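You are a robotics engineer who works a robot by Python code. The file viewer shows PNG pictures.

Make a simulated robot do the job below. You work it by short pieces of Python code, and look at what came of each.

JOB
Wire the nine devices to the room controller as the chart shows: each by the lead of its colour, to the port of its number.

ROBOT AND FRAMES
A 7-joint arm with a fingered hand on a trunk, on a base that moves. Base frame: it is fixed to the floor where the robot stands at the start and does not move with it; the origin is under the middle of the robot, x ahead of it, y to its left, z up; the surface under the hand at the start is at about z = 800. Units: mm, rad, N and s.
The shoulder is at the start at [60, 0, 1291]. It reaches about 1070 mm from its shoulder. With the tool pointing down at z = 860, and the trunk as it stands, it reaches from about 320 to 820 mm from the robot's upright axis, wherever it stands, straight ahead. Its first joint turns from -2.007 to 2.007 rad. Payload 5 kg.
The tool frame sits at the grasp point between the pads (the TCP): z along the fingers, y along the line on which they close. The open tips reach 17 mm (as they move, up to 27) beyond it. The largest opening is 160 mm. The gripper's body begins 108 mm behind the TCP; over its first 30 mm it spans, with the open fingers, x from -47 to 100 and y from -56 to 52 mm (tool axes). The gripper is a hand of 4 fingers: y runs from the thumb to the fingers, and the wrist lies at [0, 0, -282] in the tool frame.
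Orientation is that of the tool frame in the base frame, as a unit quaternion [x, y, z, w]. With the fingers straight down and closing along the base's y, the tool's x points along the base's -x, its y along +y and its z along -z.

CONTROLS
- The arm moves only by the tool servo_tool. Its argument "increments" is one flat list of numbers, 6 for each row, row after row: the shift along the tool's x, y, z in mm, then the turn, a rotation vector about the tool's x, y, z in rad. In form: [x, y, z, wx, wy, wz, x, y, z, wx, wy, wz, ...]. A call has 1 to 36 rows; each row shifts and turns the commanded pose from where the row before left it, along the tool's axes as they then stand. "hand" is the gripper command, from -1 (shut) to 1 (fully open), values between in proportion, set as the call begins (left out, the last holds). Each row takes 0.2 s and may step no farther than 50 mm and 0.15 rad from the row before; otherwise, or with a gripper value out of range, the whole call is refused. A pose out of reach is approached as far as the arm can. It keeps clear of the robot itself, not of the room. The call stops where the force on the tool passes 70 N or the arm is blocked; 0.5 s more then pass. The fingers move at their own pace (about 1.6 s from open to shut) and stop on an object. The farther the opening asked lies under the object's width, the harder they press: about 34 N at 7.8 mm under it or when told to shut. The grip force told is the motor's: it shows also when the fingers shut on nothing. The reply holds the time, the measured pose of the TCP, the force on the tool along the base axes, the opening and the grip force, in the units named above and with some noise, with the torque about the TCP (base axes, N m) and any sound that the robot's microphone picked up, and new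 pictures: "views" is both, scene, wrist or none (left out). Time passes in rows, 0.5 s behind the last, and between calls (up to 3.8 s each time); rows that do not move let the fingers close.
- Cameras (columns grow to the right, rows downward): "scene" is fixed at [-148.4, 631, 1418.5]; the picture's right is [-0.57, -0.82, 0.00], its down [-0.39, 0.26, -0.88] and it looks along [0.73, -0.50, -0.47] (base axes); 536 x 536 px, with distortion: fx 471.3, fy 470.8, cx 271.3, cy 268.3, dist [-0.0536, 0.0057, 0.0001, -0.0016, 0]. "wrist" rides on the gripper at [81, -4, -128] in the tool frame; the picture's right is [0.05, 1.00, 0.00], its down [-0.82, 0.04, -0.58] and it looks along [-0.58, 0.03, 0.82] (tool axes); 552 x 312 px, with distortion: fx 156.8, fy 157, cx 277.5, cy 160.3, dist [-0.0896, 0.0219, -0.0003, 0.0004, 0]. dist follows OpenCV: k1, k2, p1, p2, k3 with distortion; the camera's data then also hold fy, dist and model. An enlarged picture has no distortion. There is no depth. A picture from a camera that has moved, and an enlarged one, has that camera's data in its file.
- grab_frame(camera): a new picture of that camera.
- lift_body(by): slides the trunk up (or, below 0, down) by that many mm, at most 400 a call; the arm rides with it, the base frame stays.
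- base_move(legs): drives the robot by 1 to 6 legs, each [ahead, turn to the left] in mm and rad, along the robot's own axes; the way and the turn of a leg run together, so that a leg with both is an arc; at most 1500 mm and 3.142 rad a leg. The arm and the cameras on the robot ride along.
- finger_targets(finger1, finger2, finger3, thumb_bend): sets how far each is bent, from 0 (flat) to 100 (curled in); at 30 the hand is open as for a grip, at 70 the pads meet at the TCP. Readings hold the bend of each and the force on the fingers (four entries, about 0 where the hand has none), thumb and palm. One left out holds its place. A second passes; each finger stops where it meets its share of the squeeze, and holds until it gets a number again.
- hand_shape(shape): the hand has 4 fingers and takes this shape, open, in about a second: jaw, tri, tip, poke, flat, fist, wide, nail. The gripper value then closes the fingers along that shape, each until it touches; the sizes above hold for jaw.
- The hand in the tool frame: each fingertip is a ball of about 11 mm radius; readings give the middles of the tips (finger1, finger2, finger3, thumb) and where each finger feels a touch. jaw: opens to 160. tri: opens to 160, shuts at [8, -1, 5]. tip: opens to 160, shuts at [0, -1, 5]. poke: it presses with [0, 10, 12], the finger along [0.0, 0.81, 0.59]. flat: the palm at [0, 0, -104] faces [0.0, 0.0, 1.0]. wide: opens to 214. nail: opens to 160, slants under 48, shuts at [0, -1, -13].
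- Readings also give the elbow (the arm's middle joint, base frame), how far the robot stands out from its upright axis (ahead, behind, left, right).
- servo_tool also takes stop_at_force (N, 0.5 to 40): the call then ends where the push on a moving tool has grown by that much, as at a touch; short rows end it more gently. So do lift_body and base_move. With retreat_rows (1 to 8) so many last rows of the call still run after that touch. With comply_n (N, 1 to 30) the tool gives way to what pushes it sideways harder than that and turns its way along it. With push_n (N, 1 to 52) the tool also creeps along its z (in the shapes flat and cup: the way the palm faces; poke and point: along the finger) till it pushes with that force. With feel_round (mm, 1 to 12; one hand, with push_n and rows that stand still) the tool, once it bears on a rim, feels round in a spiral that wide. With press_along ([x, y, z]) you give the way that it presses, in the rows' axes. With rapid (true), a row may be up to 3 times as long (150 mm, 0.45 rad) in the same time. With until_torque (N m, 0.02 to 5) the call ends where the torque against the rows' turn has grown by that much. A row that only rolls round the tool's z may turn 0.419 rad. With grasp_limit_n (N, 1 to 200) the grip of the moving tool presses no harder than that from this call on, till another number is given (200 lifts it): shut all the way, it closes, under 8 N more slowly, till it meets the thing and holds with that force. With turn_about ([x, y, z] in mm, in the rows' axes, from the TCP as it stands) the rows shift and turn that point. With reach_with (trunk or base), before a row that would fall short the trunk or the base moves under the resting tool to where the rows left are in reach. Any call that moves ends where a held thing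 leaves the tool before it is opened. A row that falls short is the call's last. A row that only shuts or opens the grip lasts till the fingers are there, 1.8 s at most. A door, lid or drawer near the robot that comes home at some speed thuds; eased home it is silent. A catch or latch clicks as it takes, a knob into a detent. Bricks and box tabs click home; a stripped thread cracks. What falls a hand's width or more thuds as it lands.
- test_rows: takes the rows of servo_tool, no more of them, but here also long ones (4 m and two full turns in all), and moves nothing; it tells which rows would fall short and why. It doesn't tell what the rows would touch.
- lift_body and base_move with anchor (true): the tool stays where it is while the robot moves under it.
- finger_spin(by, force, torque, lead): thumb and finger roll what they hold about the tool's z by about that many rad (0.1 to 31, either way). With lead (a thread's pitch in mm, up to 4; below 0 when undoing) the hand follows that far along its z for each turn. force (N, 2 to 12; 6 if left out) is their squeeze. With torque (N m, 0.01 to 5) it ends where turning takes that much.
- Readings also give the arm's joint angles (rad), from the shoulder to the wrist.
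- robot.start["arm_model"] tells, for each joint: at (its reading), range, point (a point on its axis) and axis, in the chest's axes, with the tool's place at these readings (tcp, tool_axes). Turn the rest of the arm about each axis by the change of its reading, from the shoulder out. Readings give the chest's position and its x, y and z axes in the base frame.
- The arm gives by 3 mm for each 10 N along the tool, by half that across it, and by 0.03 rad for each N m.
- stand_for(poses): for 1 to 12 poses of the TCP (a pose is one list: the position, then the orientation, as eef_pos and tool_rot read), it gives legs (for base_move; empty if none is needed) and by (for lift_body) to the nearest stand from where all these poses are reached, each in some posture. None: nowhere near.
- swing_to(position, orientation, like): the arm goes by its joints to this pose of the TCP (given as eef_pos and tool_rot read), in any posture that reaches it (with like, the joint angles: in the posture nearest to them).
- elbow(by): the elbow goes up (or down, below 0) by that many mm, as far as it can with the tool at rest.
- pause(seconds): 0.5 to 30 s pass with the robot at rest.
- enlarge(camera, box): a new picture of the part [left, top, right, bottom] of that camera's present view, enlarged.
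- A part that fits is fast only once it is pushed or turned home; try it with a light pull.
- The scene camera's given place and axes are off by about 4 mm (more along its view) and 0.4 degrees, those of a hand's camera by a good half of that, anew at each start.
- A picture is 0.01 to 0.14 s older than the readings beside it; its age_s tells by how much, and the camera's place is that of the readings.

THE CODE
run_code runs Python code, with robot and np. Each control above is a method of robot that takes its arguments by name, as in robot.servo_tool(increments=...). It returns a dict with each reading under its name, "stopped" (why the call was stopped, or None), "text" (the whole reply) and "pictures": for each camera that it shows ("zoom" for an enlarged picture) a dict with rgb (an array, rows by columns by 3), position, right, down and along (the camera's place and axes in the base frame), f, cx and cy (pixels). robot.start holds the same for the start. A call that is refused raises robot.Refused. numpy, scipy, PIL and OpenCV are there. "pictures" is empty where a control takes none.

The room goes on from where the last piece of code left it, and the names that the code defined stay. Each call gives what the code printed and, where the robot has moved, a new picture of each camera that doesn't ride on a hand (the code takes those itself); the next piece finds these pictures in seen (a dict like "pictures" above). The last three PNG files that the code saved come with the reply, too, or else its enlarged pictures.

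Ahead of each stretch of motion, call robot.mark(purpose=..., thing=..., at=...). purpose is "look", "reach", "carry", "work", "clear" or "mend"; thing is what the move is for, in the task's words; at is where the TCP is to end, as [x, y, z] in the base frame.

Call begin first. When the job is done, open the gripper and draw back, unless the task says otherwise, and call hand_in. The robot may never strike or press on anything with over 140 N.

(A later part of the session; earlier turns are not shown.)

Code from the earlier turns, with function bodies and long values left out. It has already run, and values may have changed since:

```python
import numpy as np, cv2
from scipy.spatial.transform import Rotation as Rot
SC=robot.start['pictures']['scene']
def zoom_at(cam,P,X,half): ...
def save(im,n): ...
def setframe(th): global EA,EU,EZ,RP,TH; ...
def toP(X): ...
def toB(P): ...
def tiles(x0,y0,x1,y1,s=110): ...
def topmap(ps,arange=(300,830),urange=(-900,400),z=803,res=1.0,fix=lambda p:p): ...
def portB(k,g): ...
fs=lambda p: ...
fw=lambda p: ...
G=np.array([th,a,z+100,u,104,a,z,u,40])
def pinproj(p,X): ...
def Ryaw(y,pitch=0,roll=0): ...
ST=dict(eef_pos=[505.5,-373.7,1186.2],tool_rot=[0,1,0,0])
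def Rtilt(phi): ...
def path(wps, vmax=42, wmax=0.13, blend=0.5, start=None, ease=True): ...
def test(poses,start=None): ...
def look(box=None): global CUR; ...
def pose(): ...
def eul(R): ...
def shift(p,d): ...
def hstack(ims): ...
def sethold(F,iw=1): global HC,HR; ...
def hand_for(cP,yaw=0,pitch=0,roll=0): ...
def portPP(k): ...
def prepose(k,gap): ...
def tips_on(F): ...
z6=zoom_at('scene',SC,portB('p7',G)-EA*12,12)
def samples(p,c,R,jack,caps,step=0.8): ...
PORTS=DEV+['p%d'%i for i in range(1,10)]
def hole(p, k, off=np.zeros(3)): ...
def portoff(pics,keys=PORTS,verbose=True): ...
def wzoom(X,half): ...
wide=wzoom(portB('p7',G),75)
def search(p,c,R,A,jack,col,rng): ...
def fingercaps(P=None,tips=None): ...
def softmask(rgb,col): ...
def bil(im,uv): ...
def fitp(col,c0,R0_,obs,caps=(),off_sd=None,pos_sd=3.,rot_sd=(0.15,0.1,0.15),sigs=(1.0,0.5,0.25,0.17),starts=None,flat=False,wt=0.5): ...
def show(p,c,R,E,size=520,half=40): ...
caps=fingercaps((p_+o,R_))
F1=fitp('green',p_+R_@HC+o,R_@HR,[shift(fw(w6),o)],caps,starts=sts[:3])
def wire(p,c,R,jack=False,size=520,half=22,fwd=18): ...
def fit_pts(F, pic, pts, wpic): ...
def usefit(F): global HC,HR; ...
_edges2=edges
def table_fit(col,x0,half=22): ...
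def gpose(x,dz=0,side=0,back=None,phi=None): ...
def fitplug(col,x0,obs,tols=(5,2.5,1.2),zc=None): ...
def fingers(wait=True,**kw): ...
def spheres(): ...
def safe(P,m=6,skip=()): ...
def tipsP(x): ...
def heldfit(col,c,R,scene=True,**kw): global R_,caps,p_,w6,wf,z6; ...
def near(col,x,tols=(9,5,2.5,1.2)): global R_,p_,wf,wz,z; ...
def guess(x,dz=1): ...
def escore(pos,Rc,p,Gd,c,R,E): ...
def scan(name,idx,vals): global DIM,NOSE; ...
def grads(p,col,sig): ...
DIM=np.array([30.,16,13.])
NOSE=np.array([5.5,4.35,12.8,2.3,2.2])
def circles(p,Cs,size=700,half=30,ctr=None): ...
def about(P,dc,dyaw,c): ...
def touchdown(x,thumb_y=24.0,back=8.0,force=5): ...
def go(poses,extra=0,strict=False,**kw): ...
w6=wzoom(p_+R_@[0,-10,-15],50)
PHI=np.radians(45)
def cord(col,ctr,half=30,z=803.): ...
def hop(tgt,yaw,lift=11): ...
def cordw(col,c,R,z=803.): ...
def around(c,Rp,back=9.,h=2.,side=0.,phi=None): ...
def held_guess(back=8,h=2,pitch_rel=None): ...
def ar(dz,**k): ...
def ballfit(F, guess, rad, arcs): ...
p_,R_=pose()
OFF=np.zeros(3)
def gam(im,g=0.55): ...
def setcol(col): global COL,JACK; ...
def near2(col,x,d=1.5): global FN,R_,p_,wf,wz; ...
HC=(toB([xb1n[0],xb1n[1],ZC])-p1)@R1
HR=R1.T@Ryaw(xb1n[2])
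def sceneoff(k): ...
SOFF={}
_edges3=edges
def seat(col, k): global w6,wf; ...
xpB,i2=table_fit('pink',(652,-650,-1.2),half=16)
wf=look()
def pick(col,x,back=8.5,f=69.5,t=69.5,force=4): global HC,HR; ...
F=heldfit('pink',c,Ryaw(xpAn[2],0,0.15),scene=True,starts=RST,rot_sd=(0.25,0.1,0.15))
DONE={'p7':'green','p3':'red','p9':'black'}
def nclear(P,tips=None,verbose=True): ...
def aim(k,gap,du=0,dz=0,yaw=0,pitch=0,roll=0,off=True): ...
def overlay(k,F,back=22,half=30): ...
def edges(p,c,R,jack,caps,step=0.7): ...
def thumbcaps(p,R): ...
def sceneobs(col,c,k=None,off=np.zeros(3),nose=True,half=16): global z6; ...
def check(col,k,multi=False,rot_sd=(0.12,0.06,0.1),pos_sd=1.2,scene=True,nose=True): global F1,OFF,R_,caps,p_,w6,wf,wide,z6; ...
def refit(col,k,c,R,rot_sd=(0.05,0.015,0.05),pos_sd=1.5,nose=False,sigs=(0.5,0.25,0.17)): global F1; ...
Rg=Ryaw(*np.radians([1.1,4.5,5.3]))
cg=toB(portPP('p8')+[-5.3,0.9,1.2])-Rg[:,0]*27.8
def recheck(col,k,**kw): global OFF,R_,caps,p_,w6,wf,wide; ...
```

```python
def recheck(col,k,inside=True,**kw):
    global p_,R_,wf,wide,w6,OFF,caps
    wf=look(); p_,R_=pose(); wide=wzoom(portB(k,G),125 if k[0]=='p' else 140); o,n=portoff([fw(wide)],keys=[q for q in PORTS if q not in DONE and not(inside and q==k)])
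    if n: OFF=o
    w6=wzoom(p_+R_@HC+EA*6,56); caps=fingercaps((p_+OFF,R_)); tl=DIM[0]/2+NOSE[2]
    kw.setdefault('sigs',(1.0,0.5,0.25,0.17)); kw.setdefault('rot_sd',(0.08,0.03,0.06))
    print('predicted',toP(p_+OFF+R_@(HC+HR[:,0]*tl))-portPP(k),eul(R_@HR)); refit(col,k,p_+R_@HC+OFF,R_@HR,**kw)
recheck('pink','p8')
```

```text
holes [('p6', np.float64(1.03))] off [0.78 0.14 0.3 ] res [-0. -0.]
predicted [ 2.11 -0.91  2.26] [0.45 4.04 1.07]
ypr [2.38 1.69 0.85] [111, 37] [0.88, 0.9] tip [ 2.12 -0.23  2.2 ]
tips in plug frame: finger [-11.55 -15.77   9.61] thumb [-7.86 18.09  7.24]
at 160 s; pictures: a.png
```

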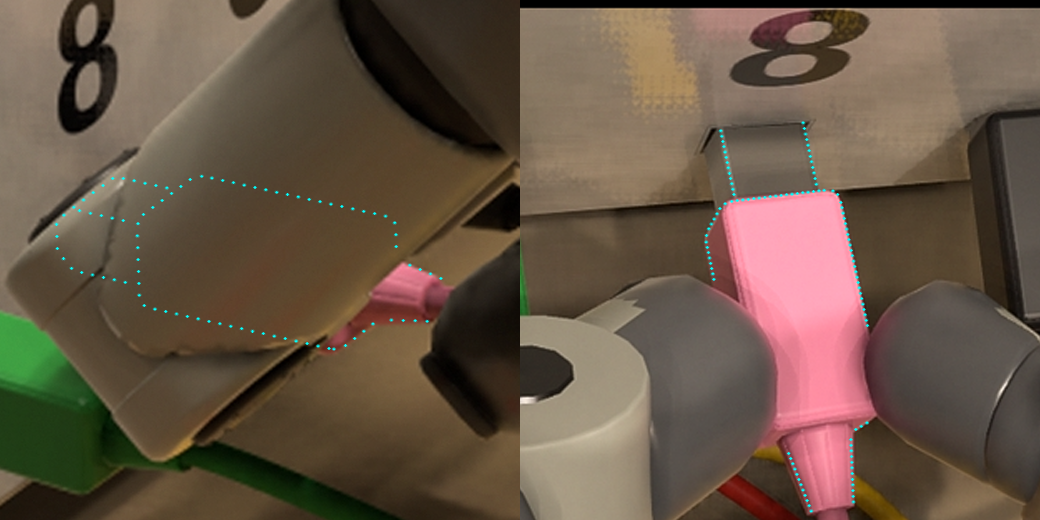

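```python
p1,R1=pose()
go([(p1+EA*d-EZ*z_,R1) for d,z_ in ((1.5,.6),(3,1.0),(4.5,1.1),(6,1.1))],stop_at_force=7)
recheck('pink','p8')
```

```text
t 161.2 stop stopped in row 4: the force on the tool changed by as much as was asked; the commanded pose now lies on the row's line, as far along as the tool got P [ 726.9  -317.61  857.87] F [-3.23  0.42  1.1 ] w 133.0 g 9.1 bend [0.0, 67.0, 100.0, 64.0] ff [0.0, 8.8, 0.0, 0.0, 9.6, 0.0]
  tips [[30.5, 125.8, -16.0], [-0.1, 17.0, 6.7], [-30.0, -25.3, -53.0], [0.2, -17.9, -0.3]] q [0.567, 1.391, 0.803, 1.653, 0.764, -0.749, 0.164] elb [ 282.73 -336.39 1331.1 ] ch [-0.2, 0.2, 1287.5]
   {'touch': [None, [-0.8, 8.2, 6.5], None, [-0.2, -11.0, 2.7]], "joints allow a turn about the tool's z of": [1.745, -6.283], 'stops so far': '1, the hardest at 76 N', 'stopped in row 4': "the force on the tool changed by as much as was asked; the commanded pose now lies on the row's line, as far along as the tool got"}
holes [('p6', np.float64(1.0))] off [ 1.21 -1.21  0.04] res [ 0. -0.]
predicted [ 4.79 -0.94  0.3 ] [0.72 4.02 1.11]
ypr [3.27 2.66 1.42] [108, 39] [0.95, 0.77] tip [4.35 0.08 0.7 ]
tips in plug frame: finger [-12.03 -17.01   8.88] thumb [-7.34 18.16  6.02]
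at 161 s; pictures: scene, a.png
```

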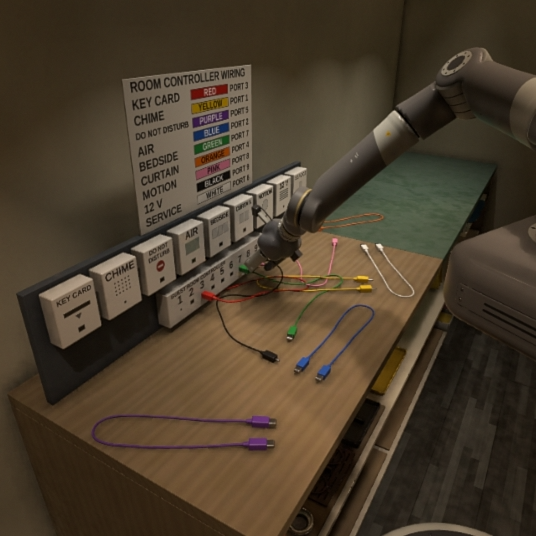

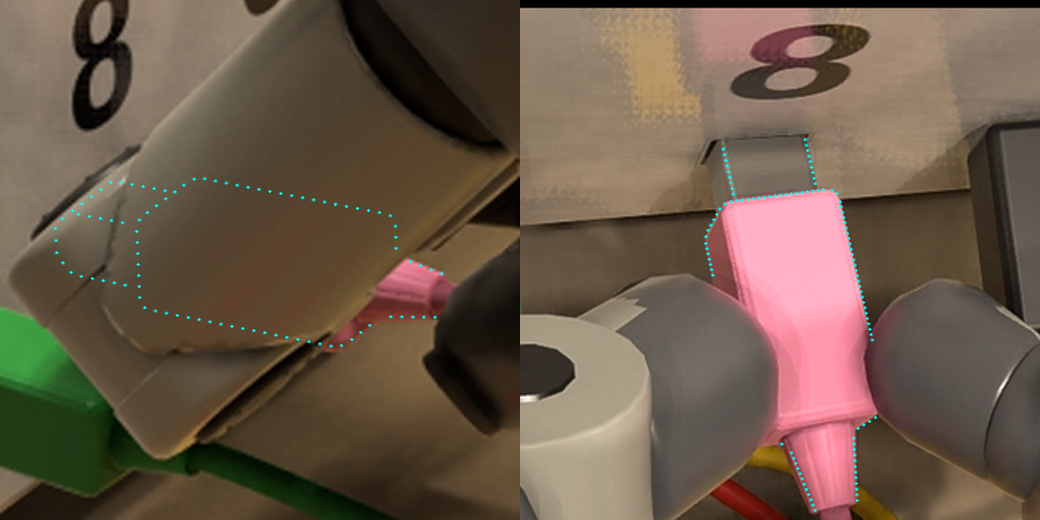

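```python
p1,R1=pose()
go([(p1+EA*d+EU*u_,R1) for d,u_ in ((1.5,.2),(3,.4),(4.5,.5),(6,.5))],extra=1,stop_at_force=13)
recheck('pink','p8')
```

```text
t 162.3 stop None P [ 729.76 -318.8   858.54] F [-9.1  -1.02  1.5 ] w 132.2 g 10.5 bend [0.0, 67.0, 100.0, 64.0] ff [0.1, 9.7, 0.0, 0.0, 12.0, 0.0]
  tips [[30.5, 125.8, -16.0], [-0.1, 17.0, 6.7], [-30.0, -25.3, -53.0], [-0.7, -16.5, 0.0]] q [0.555, 1.391, 0.798, 1.639, 0.777, -0.742, 0.157] elb [ 285.27 -335.71 1332.5 ] ch [-1.8, -0.0, 1289.3]
   {'touch': [None, [-1.0, 8.9, 4.3], None, [0.3, -12.7, 1.1]], "joints allow a turn about the tool's z of": [1.745, -6.283], 'stops so far': '1, the hardest at 76 N'}
holes [('p6', np.float64(1.0))] off [ 1.51 -0.04  0.42] res [-0. -0.]
predicted [ 7.92 -1.09  1.21] [0.57 4.2  0.95]
ypr [4.43 3.98 0.47] [97, 43] [0.99, 0.79] tip [ 6.48 -0.16  0.17]
tips in plug frame: finger [-11.67 -16.21   9.34] thumb [-6.98 17.52  6.56]
at 162 s; pictures: scene, a.png
```

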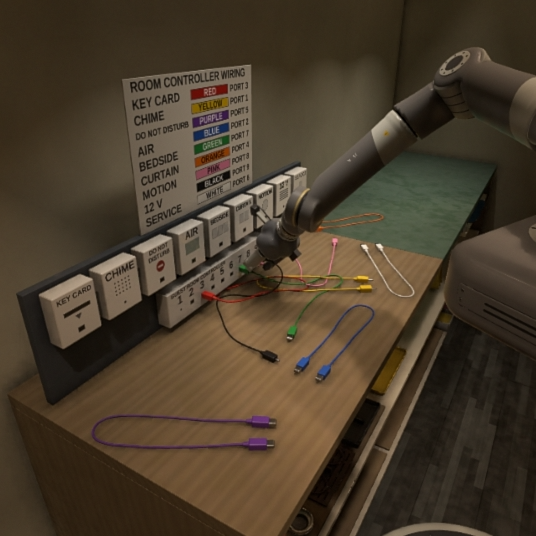

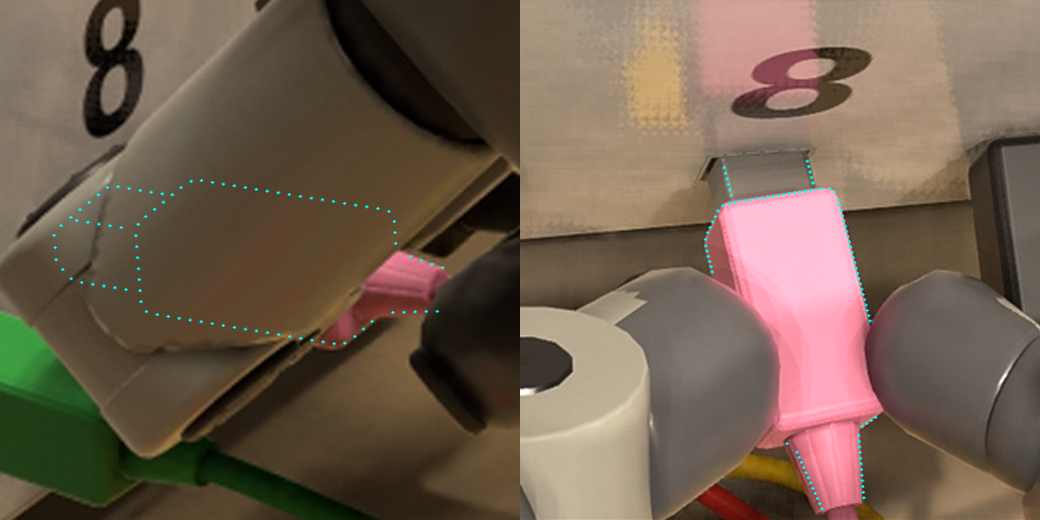

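```python
p1,R1=pose(); piv=F1['c']-OFF
def rolled(P,ang,piv,d=np.zeros(3),axis=None):
    Rr=Rot.from_rotvec((EA if axis is None else axis)*np.radians(ang)).as_matrix(); return piv+d+Rr@(P[0]-piv),Rr@P[1]
go([rolled((p1,R1),a_,piv,EA*d) for d,a_ in ((1.3,1),(2.6,2),(4,3),(5.4,3.5),(6.8,4),(8.2,4))],extra=1,stop_at_force=9)
recheck('pink','p8')
```

```text
t 163.9 stop None P [ 738.33 -318.74  858.61] F [-8.58 -0.38  2.3 ] w 131.4 g 8.8 bend [0.0, 67.0, 100.0, 64.0] ff [0.0, 8.7, 0.1, 0.0, 8.7, 0.0]
  tips [[30.5, 125.8, -16.0], [-0.1, 17.0, 6.7], [-30.0, -25.3, -53.0], [0.7, -16.0, -0.9]] q [0.548, 1.381, 0.791, 1.597, 0.82, -0.634, 0.106] elb [ 288.95 -332.36 1334.2 ] ch [-1.7, 0.1, 1289.3]
   {'touch': [None, [-2.2, 8.9, 6.1], None, [-2.0, -7.2, 4.3]], "joints allow a turn about the tool's z of": [1.92, -6.283], 'stops so far': '1, the hardest at 76 N'}
holes [('CURT', np.float64(1.03)), ('p6', np.float64(0.97))] off [ 1.55  0.82 -1.39] res [ 0.1   0.16 -0.11 -0.2 ]
predicted [16.49  0.67 -0.61] [0.83 4.32 5.09]
ypr [-0.03  4.95  6.42] [53, 53] [0.44, 0.13] tip [13.37 -0.28 -0.61]
tips in plug frame: finger [ -8.55 -17.24   8.51] thumb [-6.38 16.48  6.2 ]
at 164 s; pictures: scene, a.png
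```

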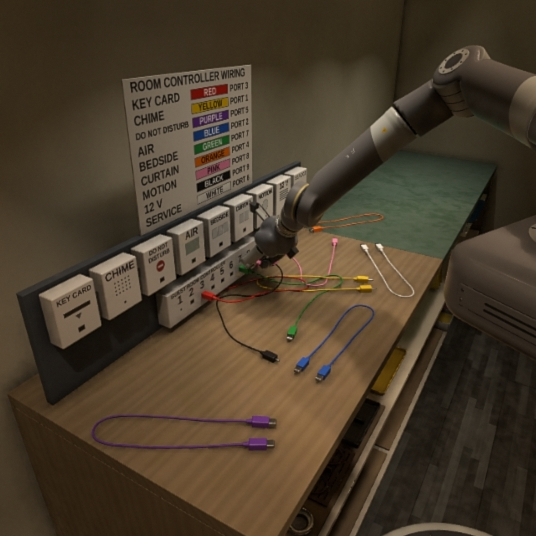

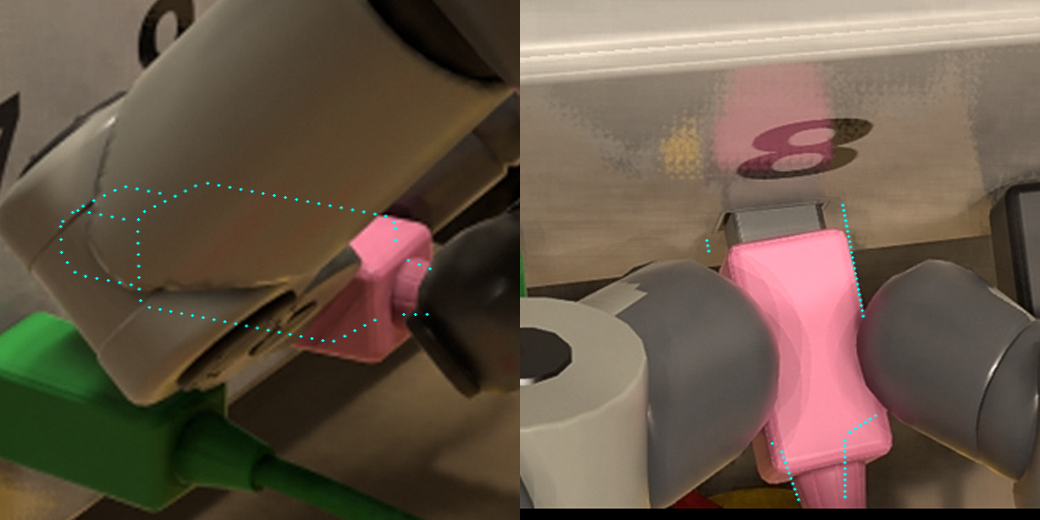

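```python
wf=look(); p_,R_=pose(); OFF=toB([1.3,0.3,0.3]); o,n=portoff([fw(wzoom(portB('p6',G),60))],keys=['p6','p5']); OFF=o
w6=wzoom(portB('p8',G)-EA*24,56); caps=fingercaps((p_+OFF,R_))
Rg=Ryaw(*np.radians([5,3,5])); cg=toB(portPP('p8')+[7.5,0,0])-Rg[:,0]*27.8
refit('pink','p8',cg,Rg,rot_sd=(0.1,0.06,0.08),sigs=(1.5,1,0.5,0.25,0.17))
save(gam(wzoom(portB('p8',G)-EA*20,75)['rgb'],.8),'b.png')
```

```text
holes [('p6', np.float64(0.99)), ('p5', np.float64(0.76))] off [ 1.59  0.75 -0.88] res [-0.02 -0.05  0.02  0.04]
ypr [ 1.73  2.43 -3.69] [85, 59] [0.93, 0.89] tip [ 8.43 -0.67 -0.37]
tips in plug frame: finger [ -3.8  -17.32   7.48] thumb [-0.52 16.2  11.07]
at 164 s; pictures: a.png, b.png
```

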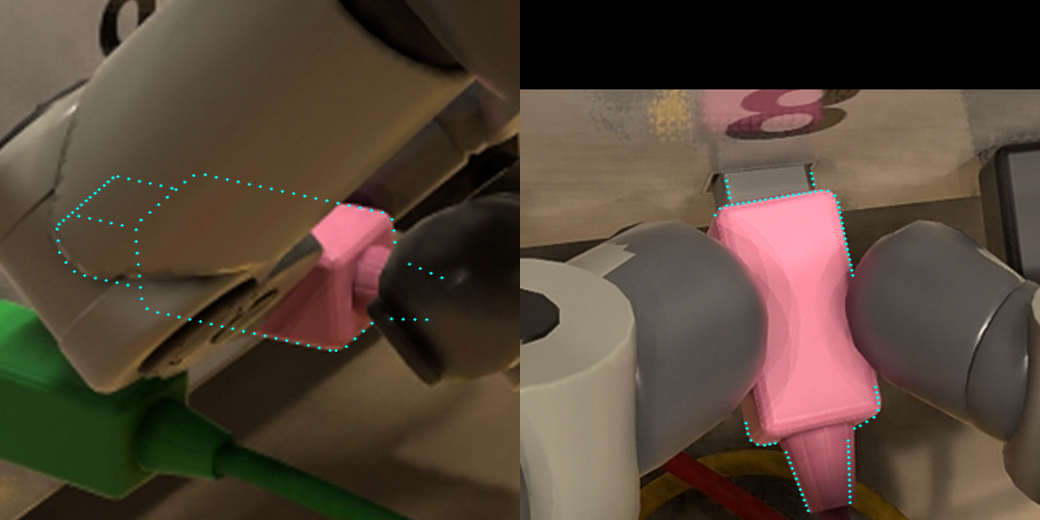

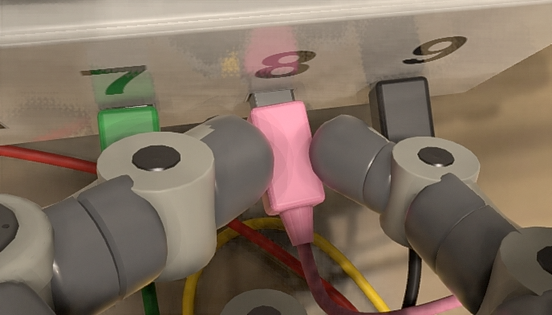

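```python
p1,R1=pose(); cP8=portB('p8',G)-EA*(4.4+15)-OFF
robot.mark(purpose='work',thing='pink plug: shift the pinch behind its body to press it home in port 8',at=list(p1-EA*22))
go([(p1-EA*2.5,R1),(p1-EA*4.5,R1)])
fingers(finger2=65,thumb_bend=66.5,wait=False)
def behind(c,back=26,h=2.5,side=0):
    Rn=Ryaw(0)@Rtilt(PHI); return c-EA*back+EZ*h+EU*side-Rn@np.array([0,-1,5.5]),Rn
p1,R1=pose(); tgb=behind(cP8)
P=path([(p1-EA*13+EZ*1.5,R1),tgb],vmax=10,wmax=0.08)
print([nclear((p+OFF,R)) for p,R in P])
go(P)
wf=look(); p_,R_=pose(); save(hstack([gam(wzoom(portB('p8',G)-EA*25,75)['rgb'],.8),gam(zoom_at('scene',SC,portB('p8',G)-EA*35,24)['rgb'],.8)]),'b.png')
print((p_+R_@ST['fingertips'][1]-cP8)@Ryaw(0),(p_+R_@ST['fingertips'][3]-cP8)@Ryaw(0))
```

```text
t 164.5 stop None P [ 739.04 -317.26  858.78] F [-2.06  0.09  0.  ] w 131.9 g 8.4 bend [0.0, 67.0, 100.0, 64.0] ff [0.0, 7.5, 0.0, 0.1, 7.4, 0.1]
  tips [[30.5, 125.8, -16.0], [-0.1, 17.0, 6.7], [-30.0, -25.3, -53.0], [0.1, -16.9, -1.1]] q [0.553, 1.381, 0.792, 1.604, 0.812, -0.635, 0.112] elb [ 286.06 -333.32 1332.  ] ch [-0.1, -0.3, 1288.7]
   {'touch': [None, [-2.1, 8.5, 6.8], None, [-1.0, -7.6, 4.2]], "joints allow a turn about the tool's z of": [1.92, -6.283], 'stops so far': '1, the hardest at 76 N'}
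t 165.8 stop None P [ 738.84 -322.87  859.66] F [ 0.95 -4.09  3.1 ] w 139.7 g 3.2 bend [0.0, 66.0, 100.0, 61.0] ff [0.0, 0.0, 0.0, 0.1, 5.8, 0.0]
  tips [[30.5, 125.8, -16.0], [0.1, 16.7, 6.8], [-30.0, -25.3, -53.0], [0.2, -23.9, 0.3]] q [0.557, 1.379, 0.792, 1.6, 0.81, -0.632, 0.112] elb [ 282.37 -337.88 1333.  ] ch [-0.0, -0.7, 1288.7]
   {'mean force': [-0.94, -2.51, 3.48], 'touch': [None, None, None, [-6.3, -38.1, -1.2]], 'stops so far': '1, the hardest at 76 N'}
[{'p7': (-2.1, 'tlink'), 'p9': (0.3, 'ftip')}, {'p7': (-0.9, 'tlink'), 'p9': (1.3, 'ftip')}, {'p7': (1.1, 'tlink'), 'p9': (3.0, 'ftip')}, {'p7': (2.7, 'ttip'), 'p9': (4.8, 'ftip')}, {'p7': (3.5, 'tlinkB'), 'p9': (5.9, 'flinkB')}, {'p7': (4.0, 'ttipB'), 'p9': (6.1, 'flinkB')}, {'p7': (4.3, 'ttipB'), 'p9': (6.3, 'flinkB')}]
t 167.6 stop None P [ 711.65 -313.69  850.72] F [ 0.26  0.54 -0.3 ] w 136.9 g 0.4 bend [0.0, 66.0, 100.0, 64.0] ff [0.1, 0.1, 0.0, 0.1, 0.0, 0.0]
  tips [[30.5, 125.8, -16.0], [0.6, 18.1, 6.7], [-30.0, -25.3, -53.0], [0.4, -21.4, 1.6]] q [0.744, 1.443, 0.834, 1.628, 0.517, -0.29, -0.009] elb [ 225.65 -370.31 1313.7 ] ch [0.1, -0.1, 1288.7]
   {"joints allow a turn about the tool's z of": [1.92, -6.283], 'stops so far': '1, the hardest at 76 N'}
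[-25.16 -13.38  -0.17] [-28.88  26.12   3.37]
at 168 s; pictures: scene, b.png
```

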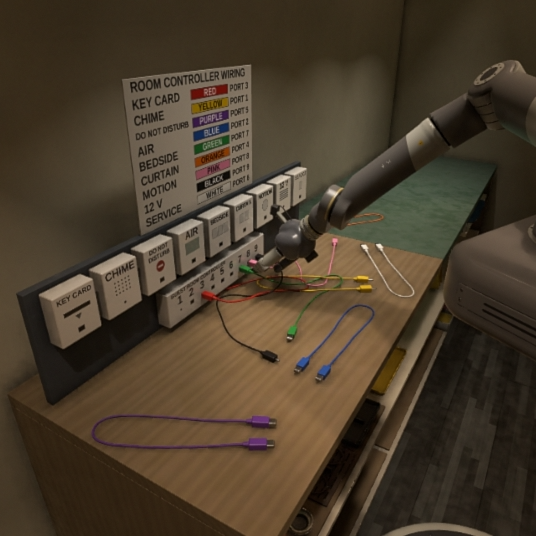

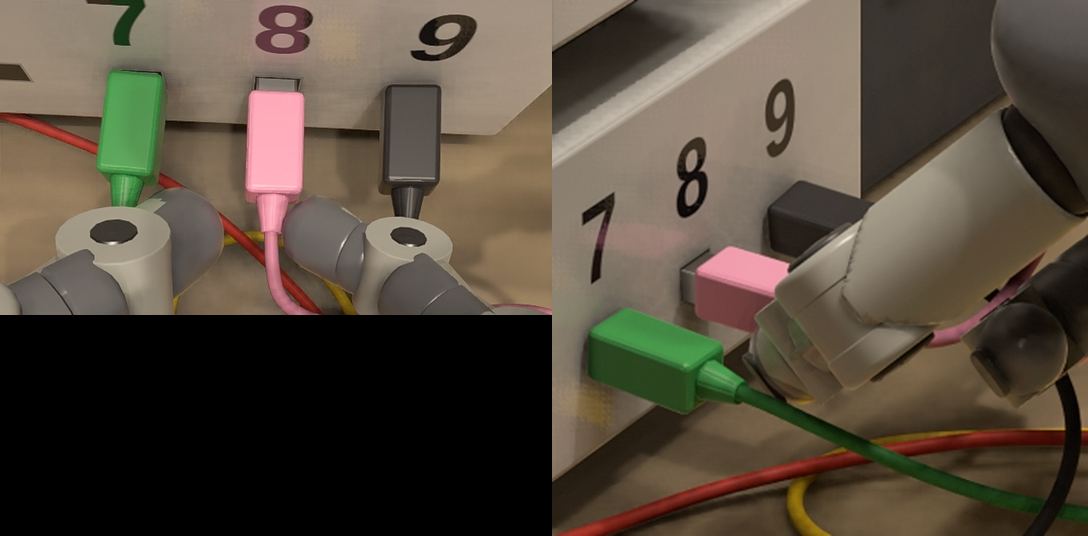

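```python
fingers(finger2=67,thumb_bend=75,wait=False)
wf=look(); p_,R_=pose(); o,n=portoff([fw(wzoom(portB('p6',G),60))],keys=['p6']); OFF=o; cP8=portB('p8',G)-EA*(4.4+15)-OFF
save(hstack([gam(wzoom(portB('p8',G)-EA*25,75)['rgb'],.8),gam(zoom_at('scene',SC,portB('p8',G)-EA*35,24)['rgb'],.8)]),'b.png')
print((p_+R_@ST['fingertips'][1]-cP8)@Ryaw(0),(p_+R_@ST['fingertips'][3]-cP8)@Ryaw(0))
```

```text
t 168.8 stop None P [ 711.47 -314.67  851.49] F [-1.23  0.91  0.5 ] w 117.7 g 5.4 bend [0.0, 65.0, 100.0, 80.0] ff [0.1, 5.1, 0.0, 0.1, 6.8, 0.0]
  tips [[30.5, 125.8, -16.0], [0.3, 18.2, 7.6], [-30.0, -25.3, -53.0], [0.1, -2.0, -2.3]] q [0.745, 1.442, 0.834, 1.63, 0.515, -0.29, -0.009] elb [ 223.04 -373.5  1312.2 ] ch [-0.4, -0.3, 1288.7]
   {'mean force': [-1.27, 0.54, 0.33], 'touch': [None, [0.1, 11.5, 9.3], None, [1.2, 5.0, 10.6]], 'stops so far': '1, the hardest at 76 N'}
holes [('p6', np.float64(1.01))] off [0.31 0.15 0.24] res [-0. -0.]
[-26.21 -15.06   0.87] [-33.32   5.13   7.79]
at 169 s; pictures: scene, b.png
```

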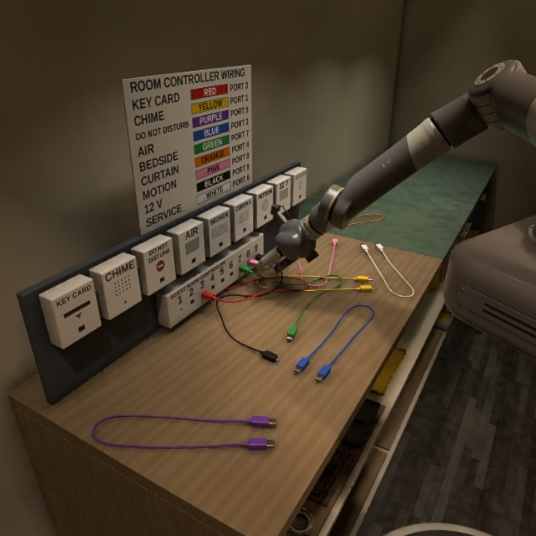

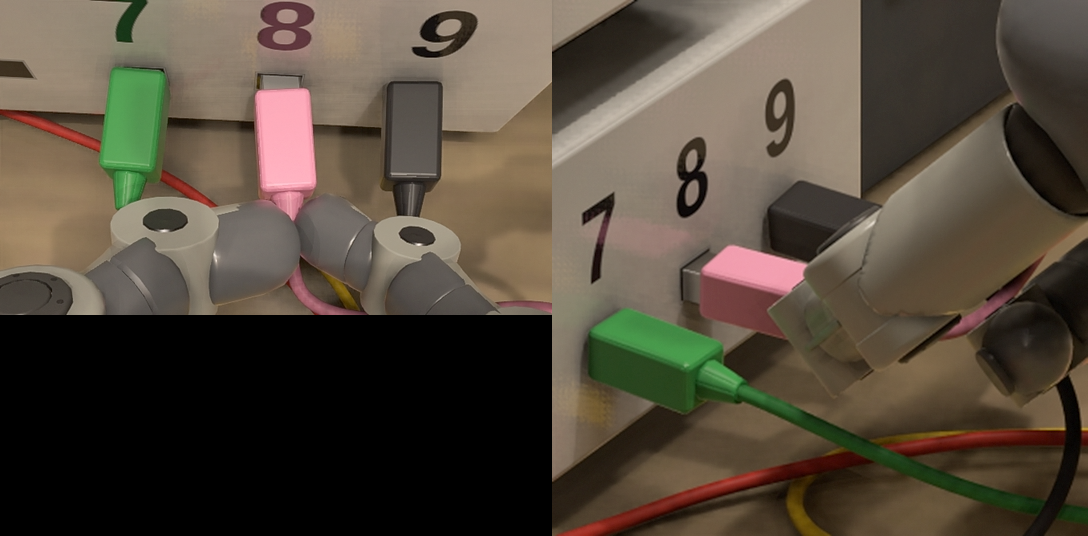

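```python
p1,R1=pose()
robot.mark(purpose='work',thing='press pink plug home in port 8',at=list(p1+EA*10))
go([(p1+EA*d+EU*min(d*.3,1.2),R1) for d in (2,4,6,8,10,11.5,13,14.5)],stop_at_force=17)
wf=look(); p_,R_=pose()
save(hstack([gam(wzoom(portB('p8',G)-EA*25,75)['rgb'],.8),gam(zoom_at('scene',SC,portB('p8',G)-EA*35,24)['rgb'],.8)]),'b.png')
save(seat('pink','p8'),'a.png')
```

```text
t 170.9 stop None P [ 721.26 -310.77  851.3 ] F [-13.76   5.04   0.5 ] w 115.9 g 11.1 bend [0.0, 64.0, 100.0, 77.0] ff [0.0, 9.9, 0.0, 0.1, 11.9, 0.1]
  tips [[30.5, 125.8, -16.0], [-0.6, 24.3, 6.4], [-30.0, -25.3, -53.0], [0.7, -1.2, -6.5]] q [0.709, 1.436, 0.82, 1.6, 0.534, -0.274, -0.002] elb [ 235.76 -368.55 1314.5 ] ch [-1.5, 0.2, 1288.9]
   {'touch': [None, [3.2, 16.9, 9.9], None, [2.2, 6.9, 7.5]], "joints allow a turn about the tool's z of": [1.92, -6.283], 'heard': 'snap', 'stops so far': '1, the hardest at 76 N'}
no holes
seat: gap 1.2 roll 0.0 score 0.13 holes 0
at 171 s; pictures: scene, b.png, a.png
```

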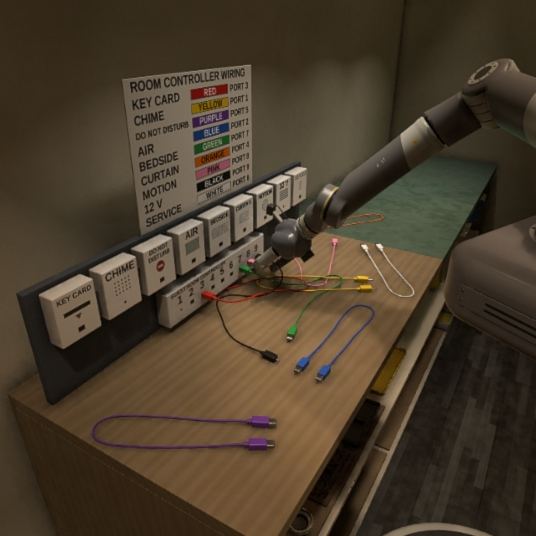

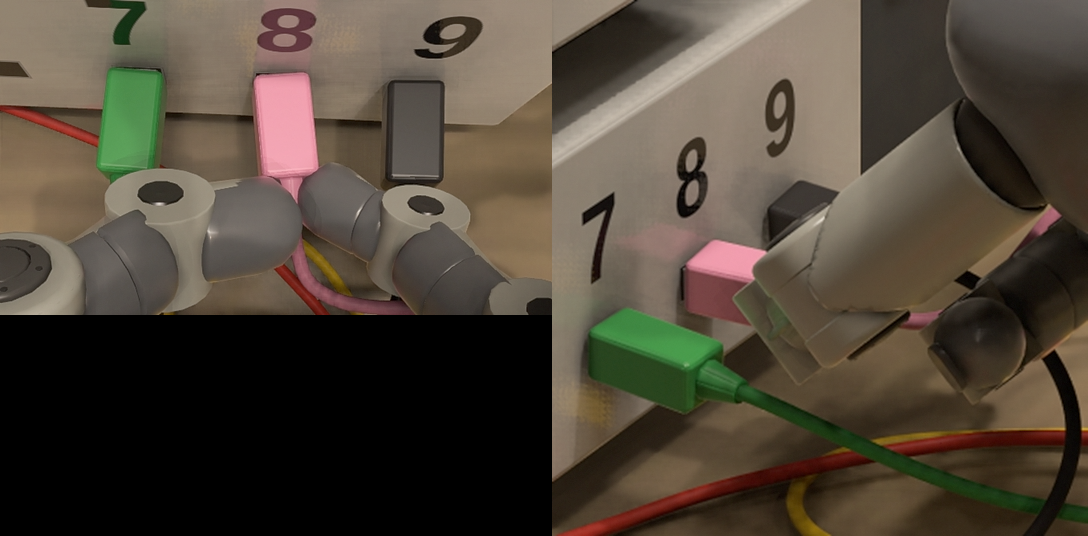

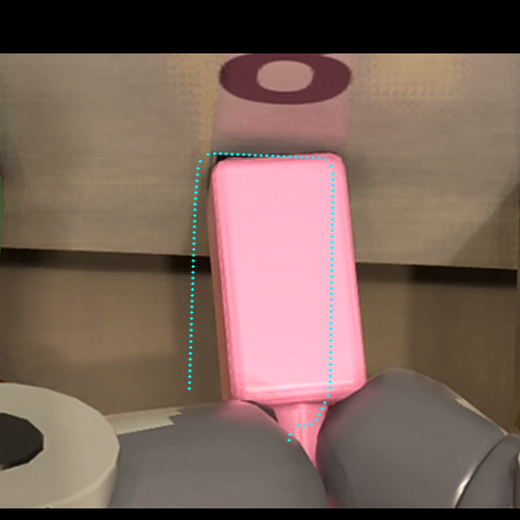

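```python
p1,R1=pose()
robot.mark(purpose='work',thing='seat and light pull on pink plug in port 8',at=list(p1-EA*5))
go([(p1+EA*d+EU*u_,R1) for d,u_ in ((0.3,1.8),(0.6,3.5),(0.6,3.5),(-3,3.5),(-6.5,3.5),(-10,3.5))],extra=2)
wf=look(); p_,R_=pose()
save(hstack([gam(wzoom(portB('p8',G)-EA*25,75)['rgb'],.8),gam(zoom_at('scene',SC,portB('p8',G)-EA*35,24)['rgb'],.8)]),'b.png')
```

```text
t 173.1 stop None P [ 718.13 -311.52  851.33] F [ 4.49 -0.57  1.2 ] w 115.4 g 1.5 bend [0.0, 67.0, 100.0, 75.0] ff [0.0, 3.6, 0.0, 0.1, 0.0, 0.1]
  tips [[30.5, 125.8, -16.0], [0.3, 16.9, 6.1], [-30.0, -25.3, -53.0], [0.1, -0.3, -8.0]] q [0.731, 1.445, 0.836, 1.621, 0.517, -0.295, 0.002] elb [ 228.92 -374.17 1312.7 ] ch [-0.0, -0.3, 1287.9]
   {'mean force': [4.4, 0.08, 1.18], 'touch': [None, [1.0, 11.4, 10.4], None, None], "joints allow a turn about the tool's z of": [1.92, -6.283], 'stops so far': '1, the hardest at 76 N'}
at 173 s; pictures: scene, b.png
```

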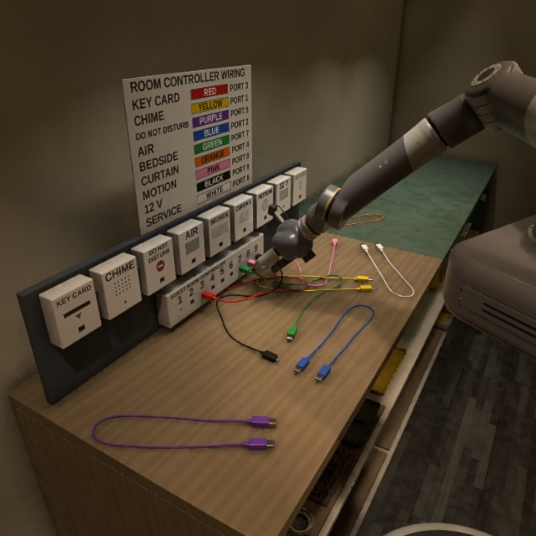

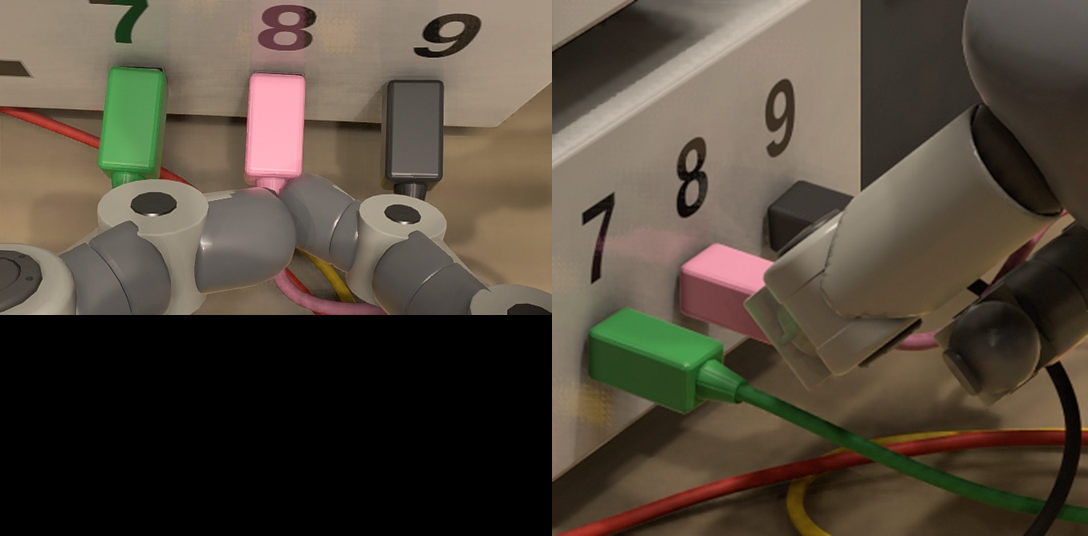

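```python
DONE['p8']='pink'
xpB,i2=table_fit('pink',xpB,half=16); save(i2,'b.png')
p1,R1=pose()
robot.mark(purpose='clear',thing='pink plug in port 8',at=list(p1-EA*12+EZ*18))
fingers(finger2=64.5,thumb_bend=70,wait=False)
p1,R1=pose()
go([(p1-EA*3+EZ*5,R1),(p1-EA*8+EZ*12,R1),(p1-EA*14+EZ*20,R1)],stop_at_force=5)
TL=tiles(150,200,460,400)
save(topmap(TL,(330,830),(-850,130),res=0.9,fix=fs),'a.png')
```

```text
pink [ 646.79 -639.87   -1.2 ] n [258] rms 0.22
t 174.1 stop None P [ 715.6  -310.41  848.71] F [0.  0.  0.8] w 118.8 g 0.0 bend [0.0, 64.0, 100.0, 73.0] ff [0.0, 0.0, 0.0, 0.1, 0.0, 0.0]
  tips [[30.5, 125.8, -16.0], [-0.7, 22.5, 6.4], [-30.0, -25.3, -53.0], [0.4, -4.8, -6.5]] q [0.733, 1.445, 0.834, 1.625, 0.517, -0.297, 0.002] elb [ 225.78 -372.14 1311.4 ] ch [-0.3, -0.3, 1287.9]
   {'mean force': [1.14, 0.16, 0.66], 'stops so far': '1, the hardest at 76 N'}
t 175.5 stop None P [ 702.26 -309.37  869.21] F [ 0.82 -0.61  1.  ] w 118.8 g 0.1 bend [0.0, 64.0, 100.0, 73.0] ff [0.1, 0.0, 0.0, 0.1, 0.0, 0.0]
  tips [[30.5, 125.8, -16.0], [-0.7, 22.5, 6.4], [-30.0, -25.3, -53.0], [0.4, -4.8, -6.5]] q [0.768, 1.396, 0.845, 1.696, 0.524, -0.314, 0.016] elb [ 217.38 -379.9  1331.9 ] ch [-0.4, -0.5, 1287.9]
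   {"joints allow a turn about the tool's z of": [2.094, -6.283], 'stops so far': '1, the hardest at 76 N'}
at 176 s; pictures: scene, b.png, a.png
```

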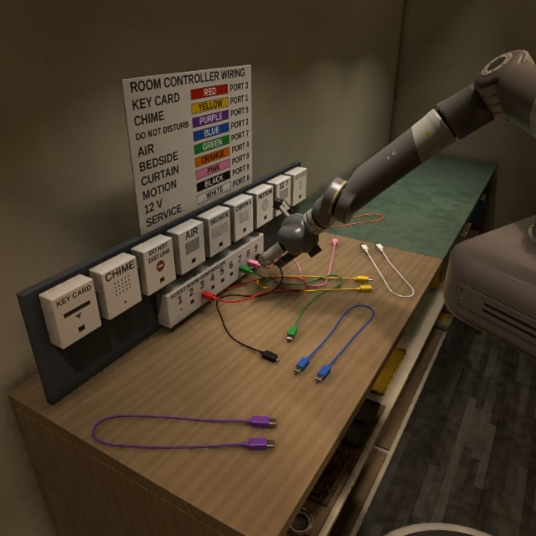

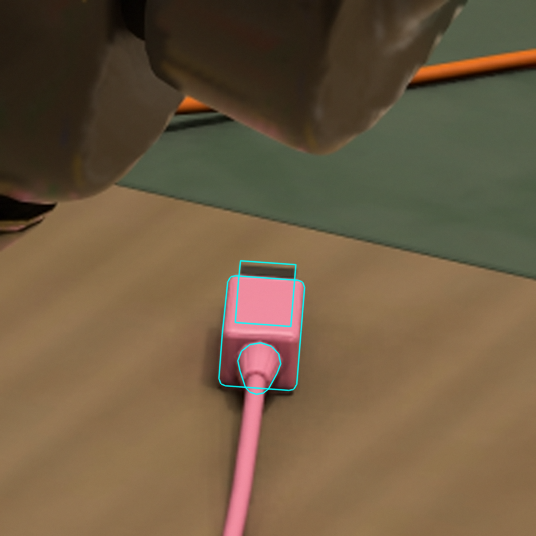

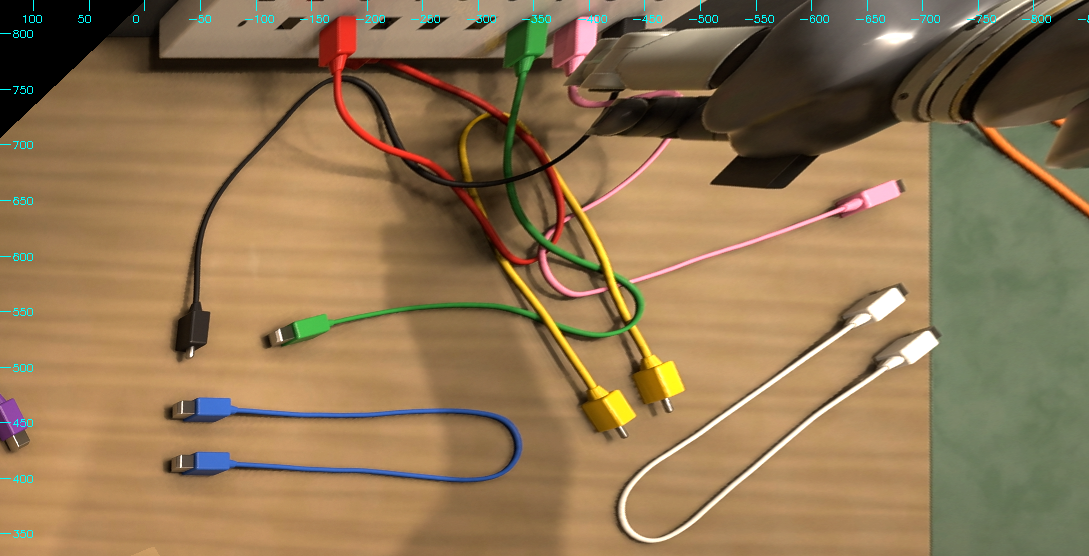

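```python
robot.mark(purpose='reach',thing='pink lead, second plug',at=list(gpose(xpB)[0]))
fingers(finger2=64.5,thumb_bend=63,wait=False)
p1,R1=pose(); g1=gpose(xpB,dz=20,side=1)
P=path([(p1-EA*30+EZ*18-EU*50,Ryaw(-0.25)@R1),gpose([xpB[0]-5,xpB[1]+30,xpB[2]+0.15],dz=50),g1]); go(safe(P,m=2))
xpBn=near2('pink',xpB,d=3)
```

```text
t 176.6 stop None P [ 702.38 -309.5   869.09] F [-0.79 -0.73 -0.5 ] w 140.9 g 0.2 bend [0.0, 64.0, 100.0, 63.0] ff [0.1, 0.1, 0.0, 0.1, 0.0, 0.1]
  tips [[30.5, 125.8, -16.0], [-0.7, 22.5, 6.4], [-30.0, -25.3, -53.0], [0.2, -25.5, 3.7]] q [0.768, 1.396, 0.845, 1.696, 0.524, -0.311, 0.016] elb [ 217.38 -379.9  1331.9 ] ch [-0.3, -0.3, 1287.9]
   {'mean force': [0.09, 0.19, -0.04], 'stops so far': '1, the hardest at 76 N'}
{'panel': (39.5, 'f1tip', 0), 'table': (19.8, 'f2tip', 13)}
t 179.8 stop None P [ 640.22 -628.39  838.74] F [ 0.29  0.86 -0.1 ] w 142.3 g 0.2 bend [0.0, 64.0, 100.0, 63.0] ff [0.0, 0.1, 0.0, 0.0, 0.0, 0.1]
  tips [[30.5, 125.8, -16.0], [-0.5, 21.8, 5.5], [-30.0, -25.3, -53.0], [0.4, -27.4, 4.2]] q [0.66, 1.571, 0.836, 1.089, 1.176, -0.915, 0.428] elb [ 251.99 -356.85 1261.3 ] ch [-0.1, 0.7, 1287.3]
   {"joints allow a turn about the tool's z of": [2.618, -3.491], 'stops so far': '1, the hardest at 76 N'}
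pink [ 645.12 -639.87   -1.21] 807.7508922200215 [193] [0.97] tips in plug frame: finger [ -8.67 -22.23  26.69] thumb [-9.59 26.96 28.33]
at 180 s; pictures: scene, a.png
```

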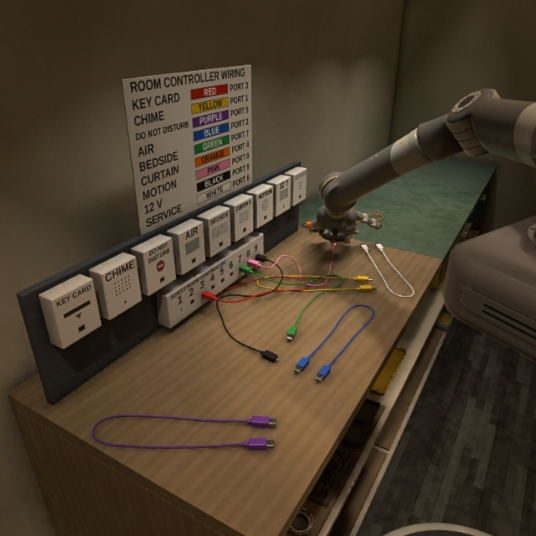

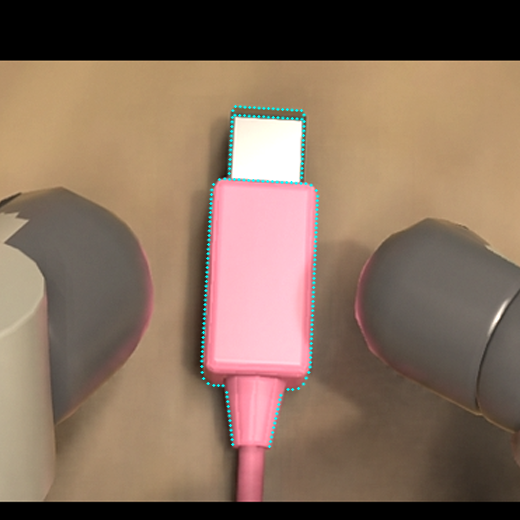

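```python
def pick(col,x,back=8.5,f=69.5,t=69.5,force=4,thumb_y=26):
    global F
    touchdown(x,thumb_y=thumb_y,back=back,force=force)
    fingers(finger2=f,thumb_bend=t,wait=False)
    return infit(col,x)
def infit(col,x,dz=1):
    global F,wf,p_,R_,w6,caps
    wf=look(); p_,R_=pose(); f,t=np.array(ST['fingertips'][1]),np.array(ST['fingertips'][3]); ang=np.arctan2(f[2]-t[2],f[1]-t[1])
    c=guess(x,dz); w6=wzoom(c+Ryaw(x[2])[:,0]*3,52); caps=fingercaps(); R=Ryaw(x[2]+0.5*ang,0,0.4*ang)
    st=[np.zeros(6)]+[np.r_[0,0,0,a*.08,0,b*.08] for a in(-1,1) for b in(-1,1)]+[np.r_[R[:,0]*s*2,0,0,0] for s in(-1,1)]
    F=fitp(col,c,R,[fw(w6)],caps,starts=st,pos_sd=np.array([3,3,0.5]),rot_sd=(0.15,0.03,0.15),sigs=(1.5,1,.5,.25,.17)); F['offs']=np.zeros((2,3))
    print('plug',toP(F['c']),'ypr',eul(F['R']),F['n'],F['q']); tips_on(F); save(F['ims'][0],'a.png'); sethold(F); return F
F=pick('pink',xpBn,back=8.5)
```

```text
t 181.9 stop stopped in row 7: the force on the tool changed by as much as was asked; the commanded pose now lies on the row's line, as far along as the tool got P [ 639.32 -629.52  818.24] F [0.94 0.11 0.6 ] w 142.4 g 0.2 bend [0.0, 64.0, 100.0, 63.0] ff [0.0, 0.0, 0.1, 0.0, 1.0, 0.0]
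  tips [[30.5, 125.8, -16.0], [-0.5, 21.8, 5.5], [-30.0, -25.3, -53.0], [0.4, -27.4, 4.2]] q [0.632, 1.611, 0.817, 1.037, 1.152, -0.908, 0.456] elb [ 261.75 -353.26 1245.4 ] ch [-0.2, 0.7, 1287.2]
   {'touch': [None, None, None, [-7.9, -30.2, 18.6]], "joints allow a turn about the tool's z of": [2.443, -3.491], 'stops so far': '1, the hardest at 76 N', 'stopped in row 7': "the force on the tool changed by as much as was asked; the commanded pose now lies on the row's line, as far along as the tool got"}
t 183.3 stop None P [ 638.89 -630.    817.72] F [-0.04 -0.31  1.4 ] w 136.0 g 6.2 bend [0.0, 68.0, 100.0, 63.0] ff [0.0, 6.4, 0.0, 0.0, 5.9, 0.0]
  tips [[30.5, 125.8, -16.0], [-0.7, 14.1, 6.7], [-30.0, -25.3, -53.0], [-0.3, -21.3, 1.7]] q [0.634, 1.611, 0.815, 1.038, 1.152, -0.908, 0.456] elb [ 261.05 -354.04 1241.6 ] ch [-0.2, 0.8, 1287.2]
   {'mean force': [-0.19, 0.64, 2.91], 'touch': [None, [-1.2, 6.4, 5.9], None, [0.3, -10.2, 4.0]], 'stops so far': '1, the hardest at 76 N'}
plug [ 647.69 -637.37  808.38] ypr [-57.5    0.9   10.54] [145] [0.81]
tips in plug frame: finger [ -9.68 -17.1    7.28] thumb [-5.76 18.32  4.49]
at 183 s; pictures: scene, a.png
```

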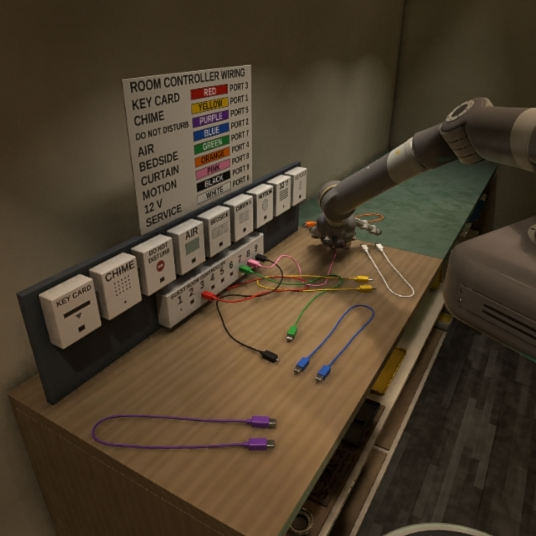

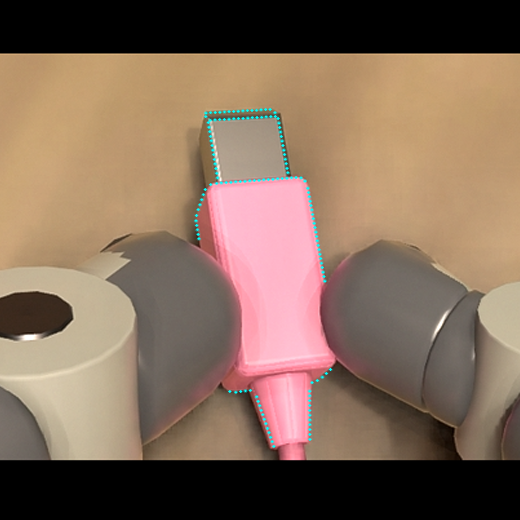

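```python
p1,R1=pose(); tg=aim('MOT',9,dz=1.5,off=False)
W1=[(p1+EZ*4,R1),(p1+EZ*10,R1)]
P=W1+path([hand_for([642,-600,848],-0.85,0,0.14),hand_for([648,-475,922],-0.3,0,0.05),hand_for([685,-410,947],-0.03),tg],start=W1[-1])
safe(P,m=3); r=test(P); assert 'every row' in r['text']
robot.mark(purpose='carry',thing='pink lead plug to MOTION',at=list(tg[0]))
go(P)
SOFF['MOT']=sceneoff('MOT')
recheck('pink','MOT',inside=False,pos_sd=2)
save(hstack([gam(wide['rgb'],.8),gam(zoom_at('scene',SC,portB('MOT',G)-EA*35,24)['rgb'],.8)]),'b.png')
```

```text
{'panel': (28.6, 'thtip', 12), 'table': (3.6, 'f2tip', 0)}
13 every row is in reach
fingertips at the last pose, as now bent (base frame): [[858.0, -175.0, 1013.0], [832.0, -75.0, 956.0], [759.0, -49.0, 966.0], [820.0, -43.0, 954.0]]
t 186.2 stop None P [ 716.62 -408.24  958.33] F [ 0.71  0.33 -1.  ] w 135.5 g 6.2 bend [0.0, 68.0, 100.0, 63.0] ff [0.0, 6.1, 0.0, 0.1, 6.2, 0.0]
  tips [[30.5, 125.8, -16.0], [-0.7, 14.1, 6.7], [-30.0, -25.3, -53.0], [0.4, -20.5, 0.2]] q [0.735, 1.206, 0.81, 1.7, 0.614, -0.506, 0.188] elb [ 220.47 -359.47 1400.2 ] ch [0.0, 0.7, 1287.2]
   {'touch': [None, [-1.5, 5.7, 6.0], None, [0.0, -9.8, 3.9]], "joints allow a turn about the tool's z of": [2.443, -6.283], 'stops so far': '1, the hardest at 76 N'}
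scene holes [('CURT', 1.07), ('MOT', 1.0)] off [-0.49  0.62  0.3 ]
holes [('CURT', np.float64(1.1)), ('MOT', np.float64(1.07)), ('12V', np.float64(1.03)), ('p6', np.float64(1.06))] off [ 0.97 -0.18 -1.26] res [-0.13  0.13 -0.18  0.08  0.1  -0.05  0.17 -0.18]
predicted [-6.45 -1.23  1.89] [-0.29 -0.15  0.12]
ypr [-0.29 -2.94  1.59] [147, 33] [0.82, 0.66] tip [-5.93 -1.24  2.73]
tips in plug frame: finger [ -9.85 -16.87   8.72] thumb [-6.73 18.15  6.51]
at 186 s; pictures: scene, a.png, b.png
```

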